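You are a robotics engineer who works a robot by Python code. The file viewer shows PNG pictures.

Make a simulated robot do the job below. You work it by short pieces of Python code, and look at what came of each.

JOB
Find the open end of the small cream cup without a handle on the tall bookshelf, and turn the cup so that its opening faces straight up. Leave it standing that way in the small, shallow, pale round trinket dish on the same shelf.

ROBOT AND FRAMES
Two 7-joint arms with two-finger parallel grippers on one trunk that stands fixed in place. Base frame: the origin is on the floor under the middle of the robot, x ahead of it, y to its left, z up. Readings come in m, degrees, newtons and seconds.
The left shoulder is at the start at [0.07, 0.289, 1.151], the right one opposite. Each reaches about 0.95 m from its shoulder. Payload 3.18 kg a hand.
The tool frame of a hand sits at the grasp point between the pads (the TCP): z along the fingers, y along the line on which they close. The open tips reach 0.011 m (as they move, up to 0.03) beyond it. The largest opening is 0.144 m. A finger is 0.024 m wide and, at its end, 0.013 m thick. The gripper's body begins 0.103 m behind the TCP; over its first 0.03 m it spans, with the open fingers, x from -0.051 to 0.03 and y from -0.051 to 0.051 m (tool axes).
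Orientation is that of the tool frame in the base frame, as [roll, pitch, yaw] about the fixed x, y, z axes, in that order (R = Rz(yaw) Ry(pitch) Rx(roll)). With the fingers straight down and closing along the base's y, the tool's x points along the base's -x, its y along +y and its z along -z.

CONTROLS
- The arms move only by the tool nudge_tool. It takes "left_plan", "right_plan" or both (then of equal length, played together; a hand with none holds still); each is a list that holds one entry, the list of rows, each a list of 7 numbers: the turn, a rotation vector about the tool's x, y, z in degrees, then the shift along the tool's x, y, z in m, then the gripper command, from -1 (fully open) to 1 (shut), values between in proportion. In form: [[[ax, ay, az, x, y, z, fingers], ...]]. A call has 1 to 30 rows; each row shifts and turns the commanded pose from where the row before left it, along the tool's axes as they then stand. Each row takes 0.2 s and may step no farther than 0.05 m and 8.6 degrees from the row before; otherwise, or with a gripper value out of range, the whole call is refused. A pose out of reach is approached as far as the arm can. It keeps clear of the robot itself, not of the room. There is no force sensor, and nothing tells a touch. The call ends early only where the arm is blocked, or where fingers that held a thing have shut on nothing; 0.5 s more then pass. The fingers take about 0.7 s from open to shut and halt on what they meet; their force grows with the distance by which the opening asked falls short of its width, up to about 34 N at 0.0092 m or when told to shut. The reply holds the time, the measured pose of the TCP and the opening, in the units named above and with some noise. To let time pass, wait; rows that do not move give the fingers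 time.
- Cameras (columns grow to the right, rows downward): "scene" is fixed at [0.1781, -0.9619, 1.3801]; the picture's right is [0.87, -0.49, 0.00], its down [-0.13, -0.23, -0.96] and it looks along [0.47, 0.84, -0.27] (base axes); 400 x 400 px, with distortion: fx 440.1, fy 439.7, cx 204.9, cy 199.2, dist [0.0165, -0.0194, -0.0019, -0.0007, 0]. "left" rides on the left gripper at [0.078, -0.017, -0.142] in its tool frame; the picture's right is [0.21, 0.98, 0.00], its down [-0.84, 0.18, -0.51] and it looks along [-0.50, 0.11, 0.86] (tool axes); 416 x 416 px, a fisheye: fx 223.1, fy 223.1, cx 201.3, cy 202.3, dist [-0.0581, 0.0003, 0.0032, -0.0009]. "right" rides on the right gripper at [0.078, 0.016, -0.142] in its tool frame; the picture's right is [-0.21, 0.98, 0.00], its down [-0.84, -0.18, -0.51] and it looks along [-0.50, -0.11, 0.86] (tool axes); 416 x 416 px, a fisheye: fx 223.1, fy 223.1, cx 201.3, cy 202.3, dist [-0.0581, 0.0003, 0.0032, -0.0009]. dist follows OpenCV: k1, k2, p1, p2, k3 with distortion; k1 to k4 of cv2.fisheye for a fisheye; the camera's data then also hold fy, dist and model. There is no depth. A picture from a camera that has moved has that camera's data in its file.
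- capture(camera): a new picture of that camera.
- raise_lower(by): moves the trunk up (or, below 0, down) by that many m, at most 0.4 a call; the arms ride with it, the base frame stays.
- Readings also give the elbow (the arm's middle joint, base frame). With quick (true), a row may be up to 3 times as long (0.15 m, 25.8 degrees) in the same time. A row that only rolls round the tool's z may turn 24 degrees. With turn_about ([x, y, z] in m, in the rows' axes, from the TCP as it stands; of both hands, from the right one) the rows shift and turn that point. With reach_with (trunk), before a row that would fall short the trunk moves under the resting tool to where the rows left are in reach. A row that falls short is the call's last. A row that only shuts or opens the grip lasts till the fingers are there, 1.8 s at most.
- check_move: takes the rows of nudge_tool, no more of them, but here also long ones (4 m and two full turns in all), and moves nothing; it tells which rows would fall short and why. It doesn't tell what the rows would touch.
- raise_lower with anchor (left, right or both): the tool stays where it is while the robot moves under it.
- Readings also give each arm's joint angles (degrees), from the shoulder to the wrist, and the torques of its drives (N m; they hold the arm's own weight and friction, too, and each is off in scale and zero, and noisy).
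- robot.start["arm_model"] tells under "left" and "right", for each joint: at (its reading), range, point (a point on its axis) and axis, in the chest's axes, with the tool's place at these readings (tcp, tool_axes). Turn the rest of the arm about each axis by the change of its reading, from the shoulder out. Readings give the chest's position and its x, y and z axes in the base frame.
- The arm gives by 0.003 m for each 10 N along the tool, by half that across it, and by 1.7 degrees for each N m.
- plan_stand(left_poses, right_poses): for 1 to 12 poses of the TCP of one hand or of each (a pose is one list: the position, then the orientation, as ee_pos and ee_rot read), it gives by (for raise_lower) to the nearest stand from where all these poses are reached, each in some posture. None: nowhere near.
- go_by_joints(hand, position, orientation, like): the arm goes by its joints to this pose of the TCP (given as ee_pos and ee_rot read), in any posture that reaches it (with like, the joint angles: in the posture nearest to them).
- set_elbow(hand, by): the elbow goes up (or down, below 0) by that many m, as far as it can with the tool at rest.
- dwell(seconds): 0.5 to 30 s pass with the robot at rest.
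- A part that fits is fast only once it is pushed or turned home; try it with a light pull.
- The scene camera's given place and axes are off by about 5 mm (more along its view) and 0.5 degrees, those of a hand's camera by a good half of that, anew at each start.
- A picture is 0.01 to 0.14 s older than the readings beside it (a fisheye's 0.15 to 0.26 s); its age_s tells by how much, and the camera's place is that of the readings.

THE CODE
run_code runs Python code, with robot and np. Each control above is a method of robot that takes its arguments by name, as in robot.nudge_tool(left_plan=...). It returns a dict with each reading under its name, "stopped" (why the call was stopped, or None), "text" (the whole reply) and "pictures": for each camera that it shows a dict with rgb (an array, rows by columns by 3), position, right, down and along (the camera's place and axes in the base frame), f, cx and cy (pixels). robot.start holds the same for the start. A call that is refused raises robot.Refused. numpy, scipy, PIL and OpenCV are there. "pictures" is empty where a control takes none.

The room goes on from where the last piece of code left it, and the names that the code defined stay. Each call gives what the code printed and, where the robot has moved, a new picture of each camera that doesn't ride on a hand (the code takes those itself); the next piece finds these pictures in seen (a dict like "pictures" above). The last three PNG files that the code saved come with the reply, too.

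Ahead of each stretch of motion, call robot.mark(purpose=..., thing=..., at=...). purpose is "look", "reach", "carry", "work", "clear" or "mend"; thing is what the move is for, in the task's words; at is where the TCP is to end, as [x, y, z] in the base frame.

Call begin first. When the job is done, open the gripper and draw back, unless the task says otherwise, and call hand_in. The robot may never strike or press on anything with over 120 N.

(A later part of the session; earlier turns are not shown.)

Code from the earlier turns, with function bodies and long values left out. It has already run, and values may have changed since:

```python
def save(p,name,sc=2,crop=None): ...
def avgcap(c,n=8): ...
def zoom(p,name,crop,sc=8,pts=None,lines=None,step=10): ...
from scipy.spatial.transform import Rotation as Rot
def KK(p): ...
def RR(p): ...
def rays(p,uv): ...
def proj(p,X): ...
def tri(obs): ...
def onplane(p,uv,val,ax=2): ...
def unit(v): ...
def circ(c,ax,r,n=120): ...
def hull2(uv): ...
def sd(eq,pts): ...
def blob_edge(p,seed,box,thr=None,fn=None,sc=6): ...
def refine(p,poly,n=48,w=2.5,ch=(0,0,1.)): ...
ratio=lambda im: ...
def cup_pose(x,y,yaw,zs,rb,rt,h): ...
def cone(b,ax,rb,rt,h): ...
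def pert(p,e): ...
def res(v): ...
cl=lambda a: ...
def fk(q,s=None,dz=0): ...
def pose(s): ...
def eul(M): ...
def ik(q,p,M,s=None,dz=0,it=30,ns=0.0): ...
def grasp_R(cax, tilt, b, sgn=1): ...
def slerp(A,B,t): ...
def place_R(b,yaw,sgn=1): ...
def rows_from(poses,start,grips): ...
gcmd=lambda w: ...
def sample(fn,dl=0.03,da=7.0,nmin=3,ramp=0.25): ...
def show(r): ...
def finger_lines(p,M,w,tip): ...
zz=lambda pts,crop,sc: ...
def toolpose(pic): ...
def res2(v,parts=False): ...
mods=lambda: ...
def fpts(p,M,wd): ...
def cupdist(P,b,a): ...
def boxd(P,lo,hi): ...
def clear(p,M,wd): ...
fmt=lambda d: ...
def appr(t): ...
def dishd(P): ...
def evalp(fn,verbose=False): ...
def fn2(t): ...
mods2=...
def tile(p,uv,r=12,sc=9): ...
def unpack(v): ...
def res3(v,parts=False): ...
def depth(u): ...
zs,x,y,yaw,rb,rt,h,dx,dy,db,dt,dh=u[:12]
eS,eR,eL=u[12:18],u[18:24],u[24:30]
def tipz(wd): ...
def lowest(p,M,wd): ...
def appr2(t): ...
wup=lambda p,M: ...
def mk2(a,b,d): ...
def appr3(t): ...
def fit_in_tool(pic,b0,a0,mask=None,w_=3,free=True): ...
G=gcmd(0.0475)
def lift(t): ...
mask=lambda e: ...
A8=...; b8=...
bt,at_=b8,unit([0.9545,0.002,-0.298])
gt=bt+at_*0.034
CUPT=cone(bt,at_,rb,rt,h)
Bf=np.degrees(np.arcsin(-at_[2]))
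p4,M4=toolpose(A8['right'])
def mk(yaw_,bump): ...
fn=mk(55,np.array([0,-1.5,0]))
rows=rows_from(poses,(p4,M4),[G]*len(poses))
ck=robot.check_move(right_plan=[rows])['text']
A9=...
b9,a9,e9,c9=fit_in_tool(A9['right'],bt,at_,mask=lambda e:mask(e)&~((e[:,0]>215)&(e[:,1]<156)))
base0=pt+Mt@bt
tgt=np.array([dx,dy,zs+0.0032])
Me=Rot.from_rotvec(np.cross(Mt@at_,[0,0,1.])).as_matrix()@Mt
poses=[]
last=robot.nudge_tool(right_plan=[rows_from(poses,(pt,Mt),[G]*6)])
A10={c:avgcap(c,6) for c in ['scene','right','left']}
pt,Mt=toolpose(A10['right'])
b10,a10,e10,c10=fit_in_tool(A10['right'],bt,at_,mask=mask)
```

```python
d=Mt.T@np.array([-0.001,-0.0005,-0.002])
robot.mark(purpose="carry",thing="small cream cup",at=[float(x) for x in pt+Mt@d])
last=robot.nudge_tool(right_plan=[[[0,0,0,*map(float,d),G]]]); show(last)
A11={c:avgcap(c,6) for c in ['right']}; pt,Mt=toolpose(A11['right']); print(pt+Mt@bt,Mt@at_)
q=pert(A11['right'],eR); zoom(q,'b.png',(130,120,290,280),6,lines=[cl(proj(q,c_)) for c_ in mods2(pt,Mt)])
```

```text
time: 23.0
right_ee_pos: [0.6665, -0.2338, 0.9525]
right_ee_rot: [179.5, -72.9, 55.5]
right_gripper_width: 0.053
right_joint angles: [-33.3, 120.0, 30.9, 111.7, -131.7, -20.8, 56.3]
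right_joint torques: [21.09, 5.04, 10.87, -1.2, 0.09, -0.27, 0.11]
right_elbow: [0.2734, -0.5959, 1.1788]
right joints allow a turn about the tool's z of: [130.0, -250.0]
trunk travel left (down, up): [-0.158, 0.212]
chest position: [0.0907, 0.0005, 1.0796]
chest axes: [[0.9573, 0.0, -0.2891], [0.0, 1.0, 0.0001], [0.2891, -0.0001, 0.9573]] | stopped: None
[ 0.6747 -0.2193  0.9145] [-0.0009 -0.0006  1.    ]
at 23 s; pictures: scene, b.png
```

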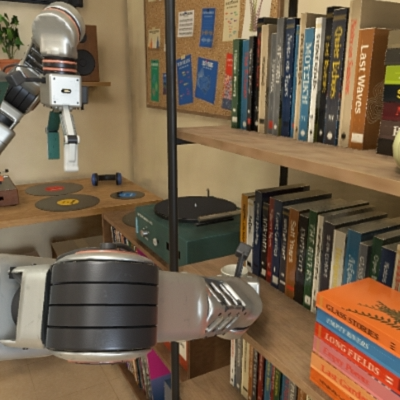

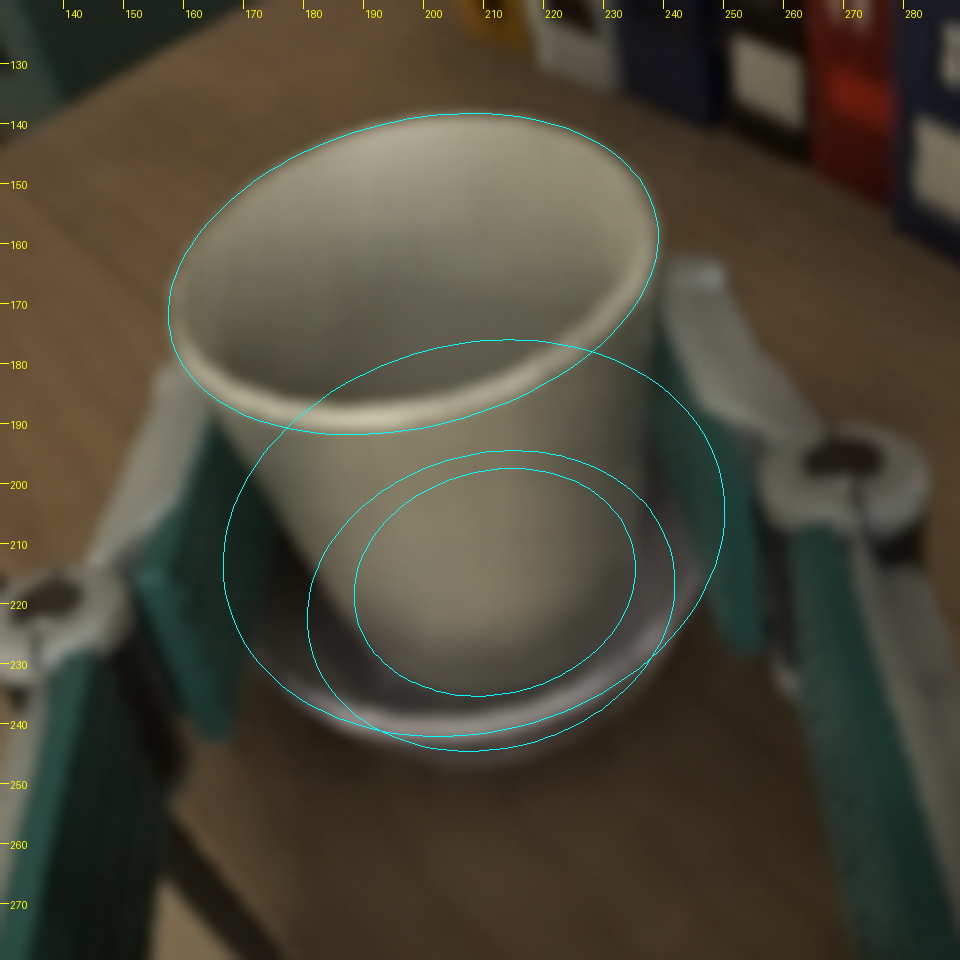

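```python
GO=gcmd(0.088); z_=Mt[:,2]
c0=pt; c1=pt-z_*0.06; c2=pt-z_*0.095+[-0.005,0,0.004]; c3=pt-z_*0.115+[-0.05,0,0.03]
back=lambda t:((1-t)**3*c0+3*t*(1-t)**2*c1+3*t*t*(1-t)*c2+t**3*c3,Mt)
poses,s=sample(back,dl=0.028,ramp=0.3)
cupb,cupa=pt+Mt@bt,np.array([0,0,1.])
print([round(float(cupdist(fpts(p,M,.088),cupb,cupa).min()),3) for p,M in poses],c3,fmt(clear(c3,Mt,.088)))
rows=[[0,0,0,0,0,0,GO]]+rows_from(poses,(pt,Mt),[GO]*len(poses)); ck=robot.check_move(right_plan=[rows])['text']; print(ck)
if 'every row' in ck:
    robot.mark(purpose="clear",thing="small cream cup",at=[float(x) for x in c3])
    last=robot.nudge_tool(right_plan=[rows]); show(last)
    A12={c:avgcap(c,6) for c in ['scene','right','left']}
    M_=[circ(cupb,cupa,rb),circ(cupb+cupa*h,cupa,rt)]+mods()[2:]
    q=pert(A12['right'],eR); uv=proj(q,cupb+cupa*.03)[0].astype(int); zoom(q,'a.png',(uv[0]-55,uv[1]-55,uv[0]+55,uv[1]+55),8,lines=[cl(proj(q,c_)) for c_ in M_[:2]+M_[3:]])
    save(A12['right'],'b.png'); zoom(A12['left'],'c.png',(0,170,190,320),5)
```

```text
[0.016, 0.016, 0.023, 0.037, 0.052, 0.068, 0.082, 0.09, 0.093] [ 0.5524 -0.3217  1.0179] {'f_shelf': 0.0881, 'w_up': 0.1959, 'w_stack': 0.1539, 'cam_stack': 0.1436, 'body_stack': 0.1154, 'body_shelf': 0.1216, 'f_books': 0.1612}
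every row is in reach
time: 25.8
right_ee_pos: [0.5547, -0.3242, 1.0151]
right_ee_rot: [179.6, -72.9, 55.2]
right_gripper_width: 0.0884
right_joint angles: [19.8, 119.7, -20.5, 124.2, -137.1, -36.4, 70.6]
right_joint torques: [12.92, 10.28, 10.77, -2.65, 0.72, -0.35, 0.15]
right_elbow: [0.1311, -0.6085, 1.2436]
right joints allow a turn about the tool's z of: [120.0, -260.0]
trunk travel left (down, up): [-0.158, 0.212]
chest position: [0.0911, 0.0005, 1.0793]
chest axes: [[0.957, 0.0, -0.2901], [0.0, 1.0, 0.0001], [0.2901, -0.0001, 0.957]] | stopped: None
at 26 s; pictures: scene, a.png, b.png, c.png
```

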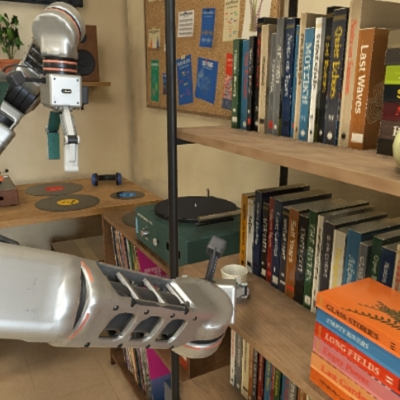

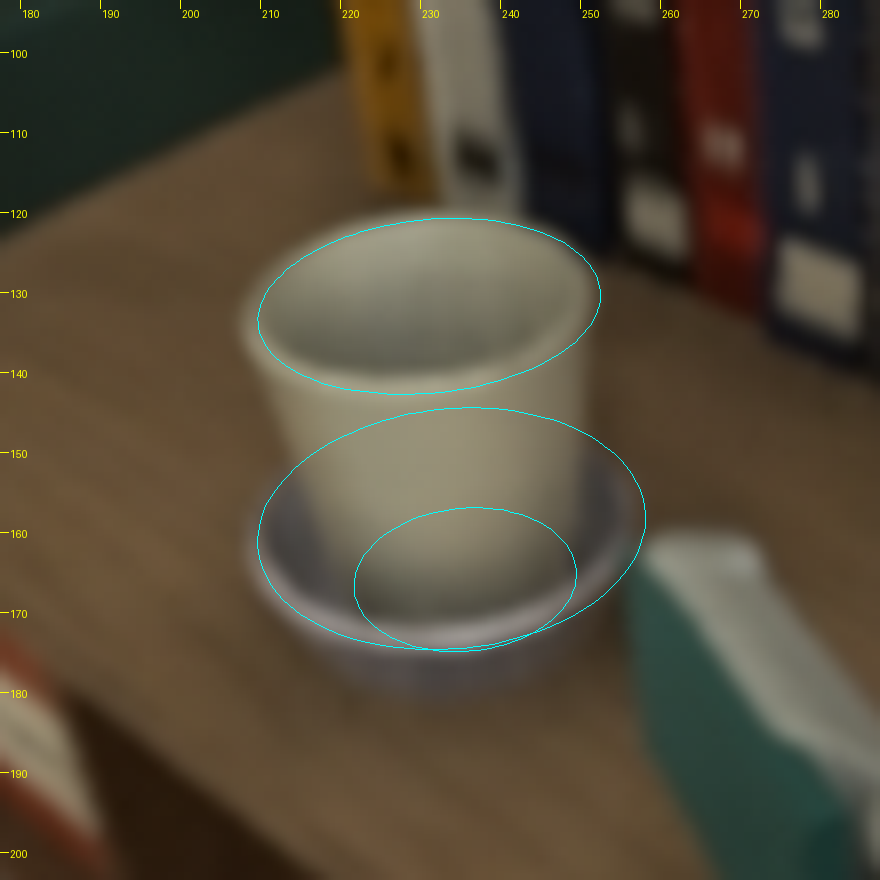

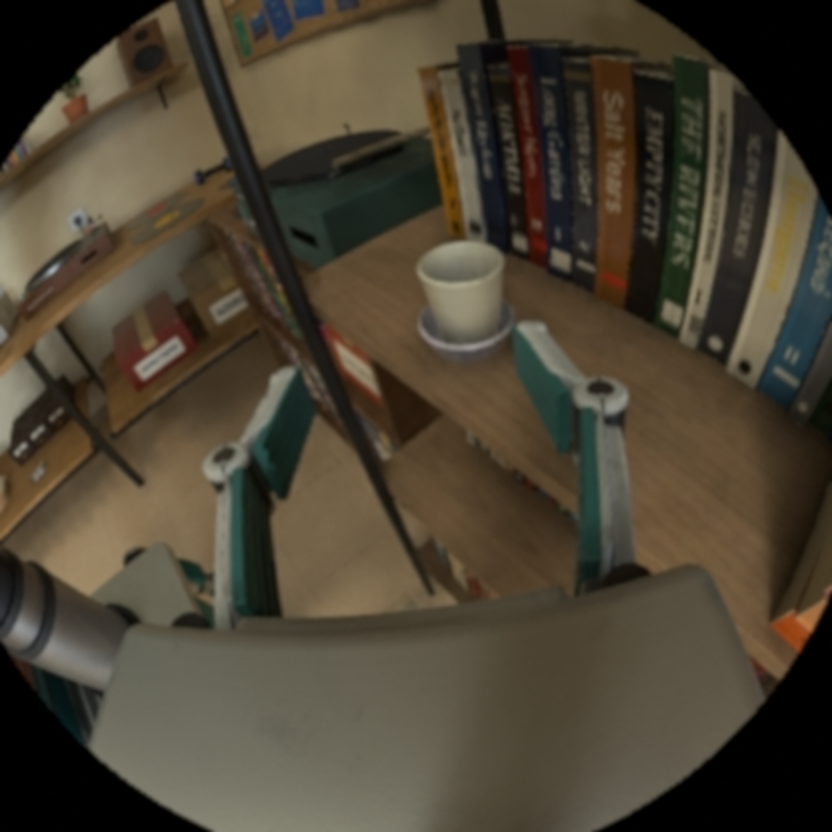

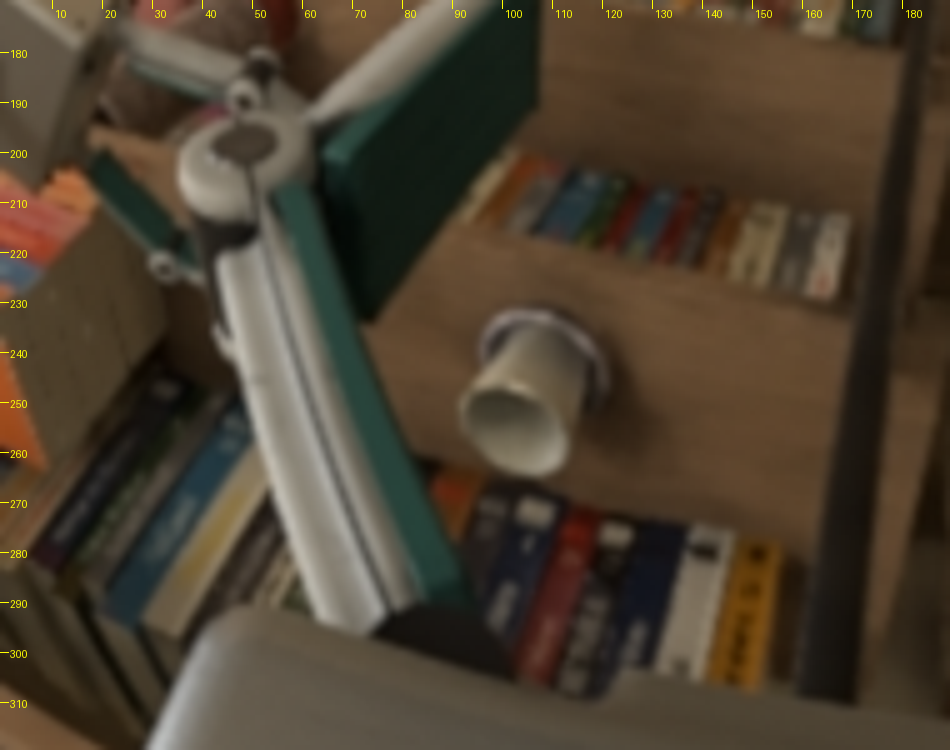

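Request:
hand_in()

```text
Handed in.
```

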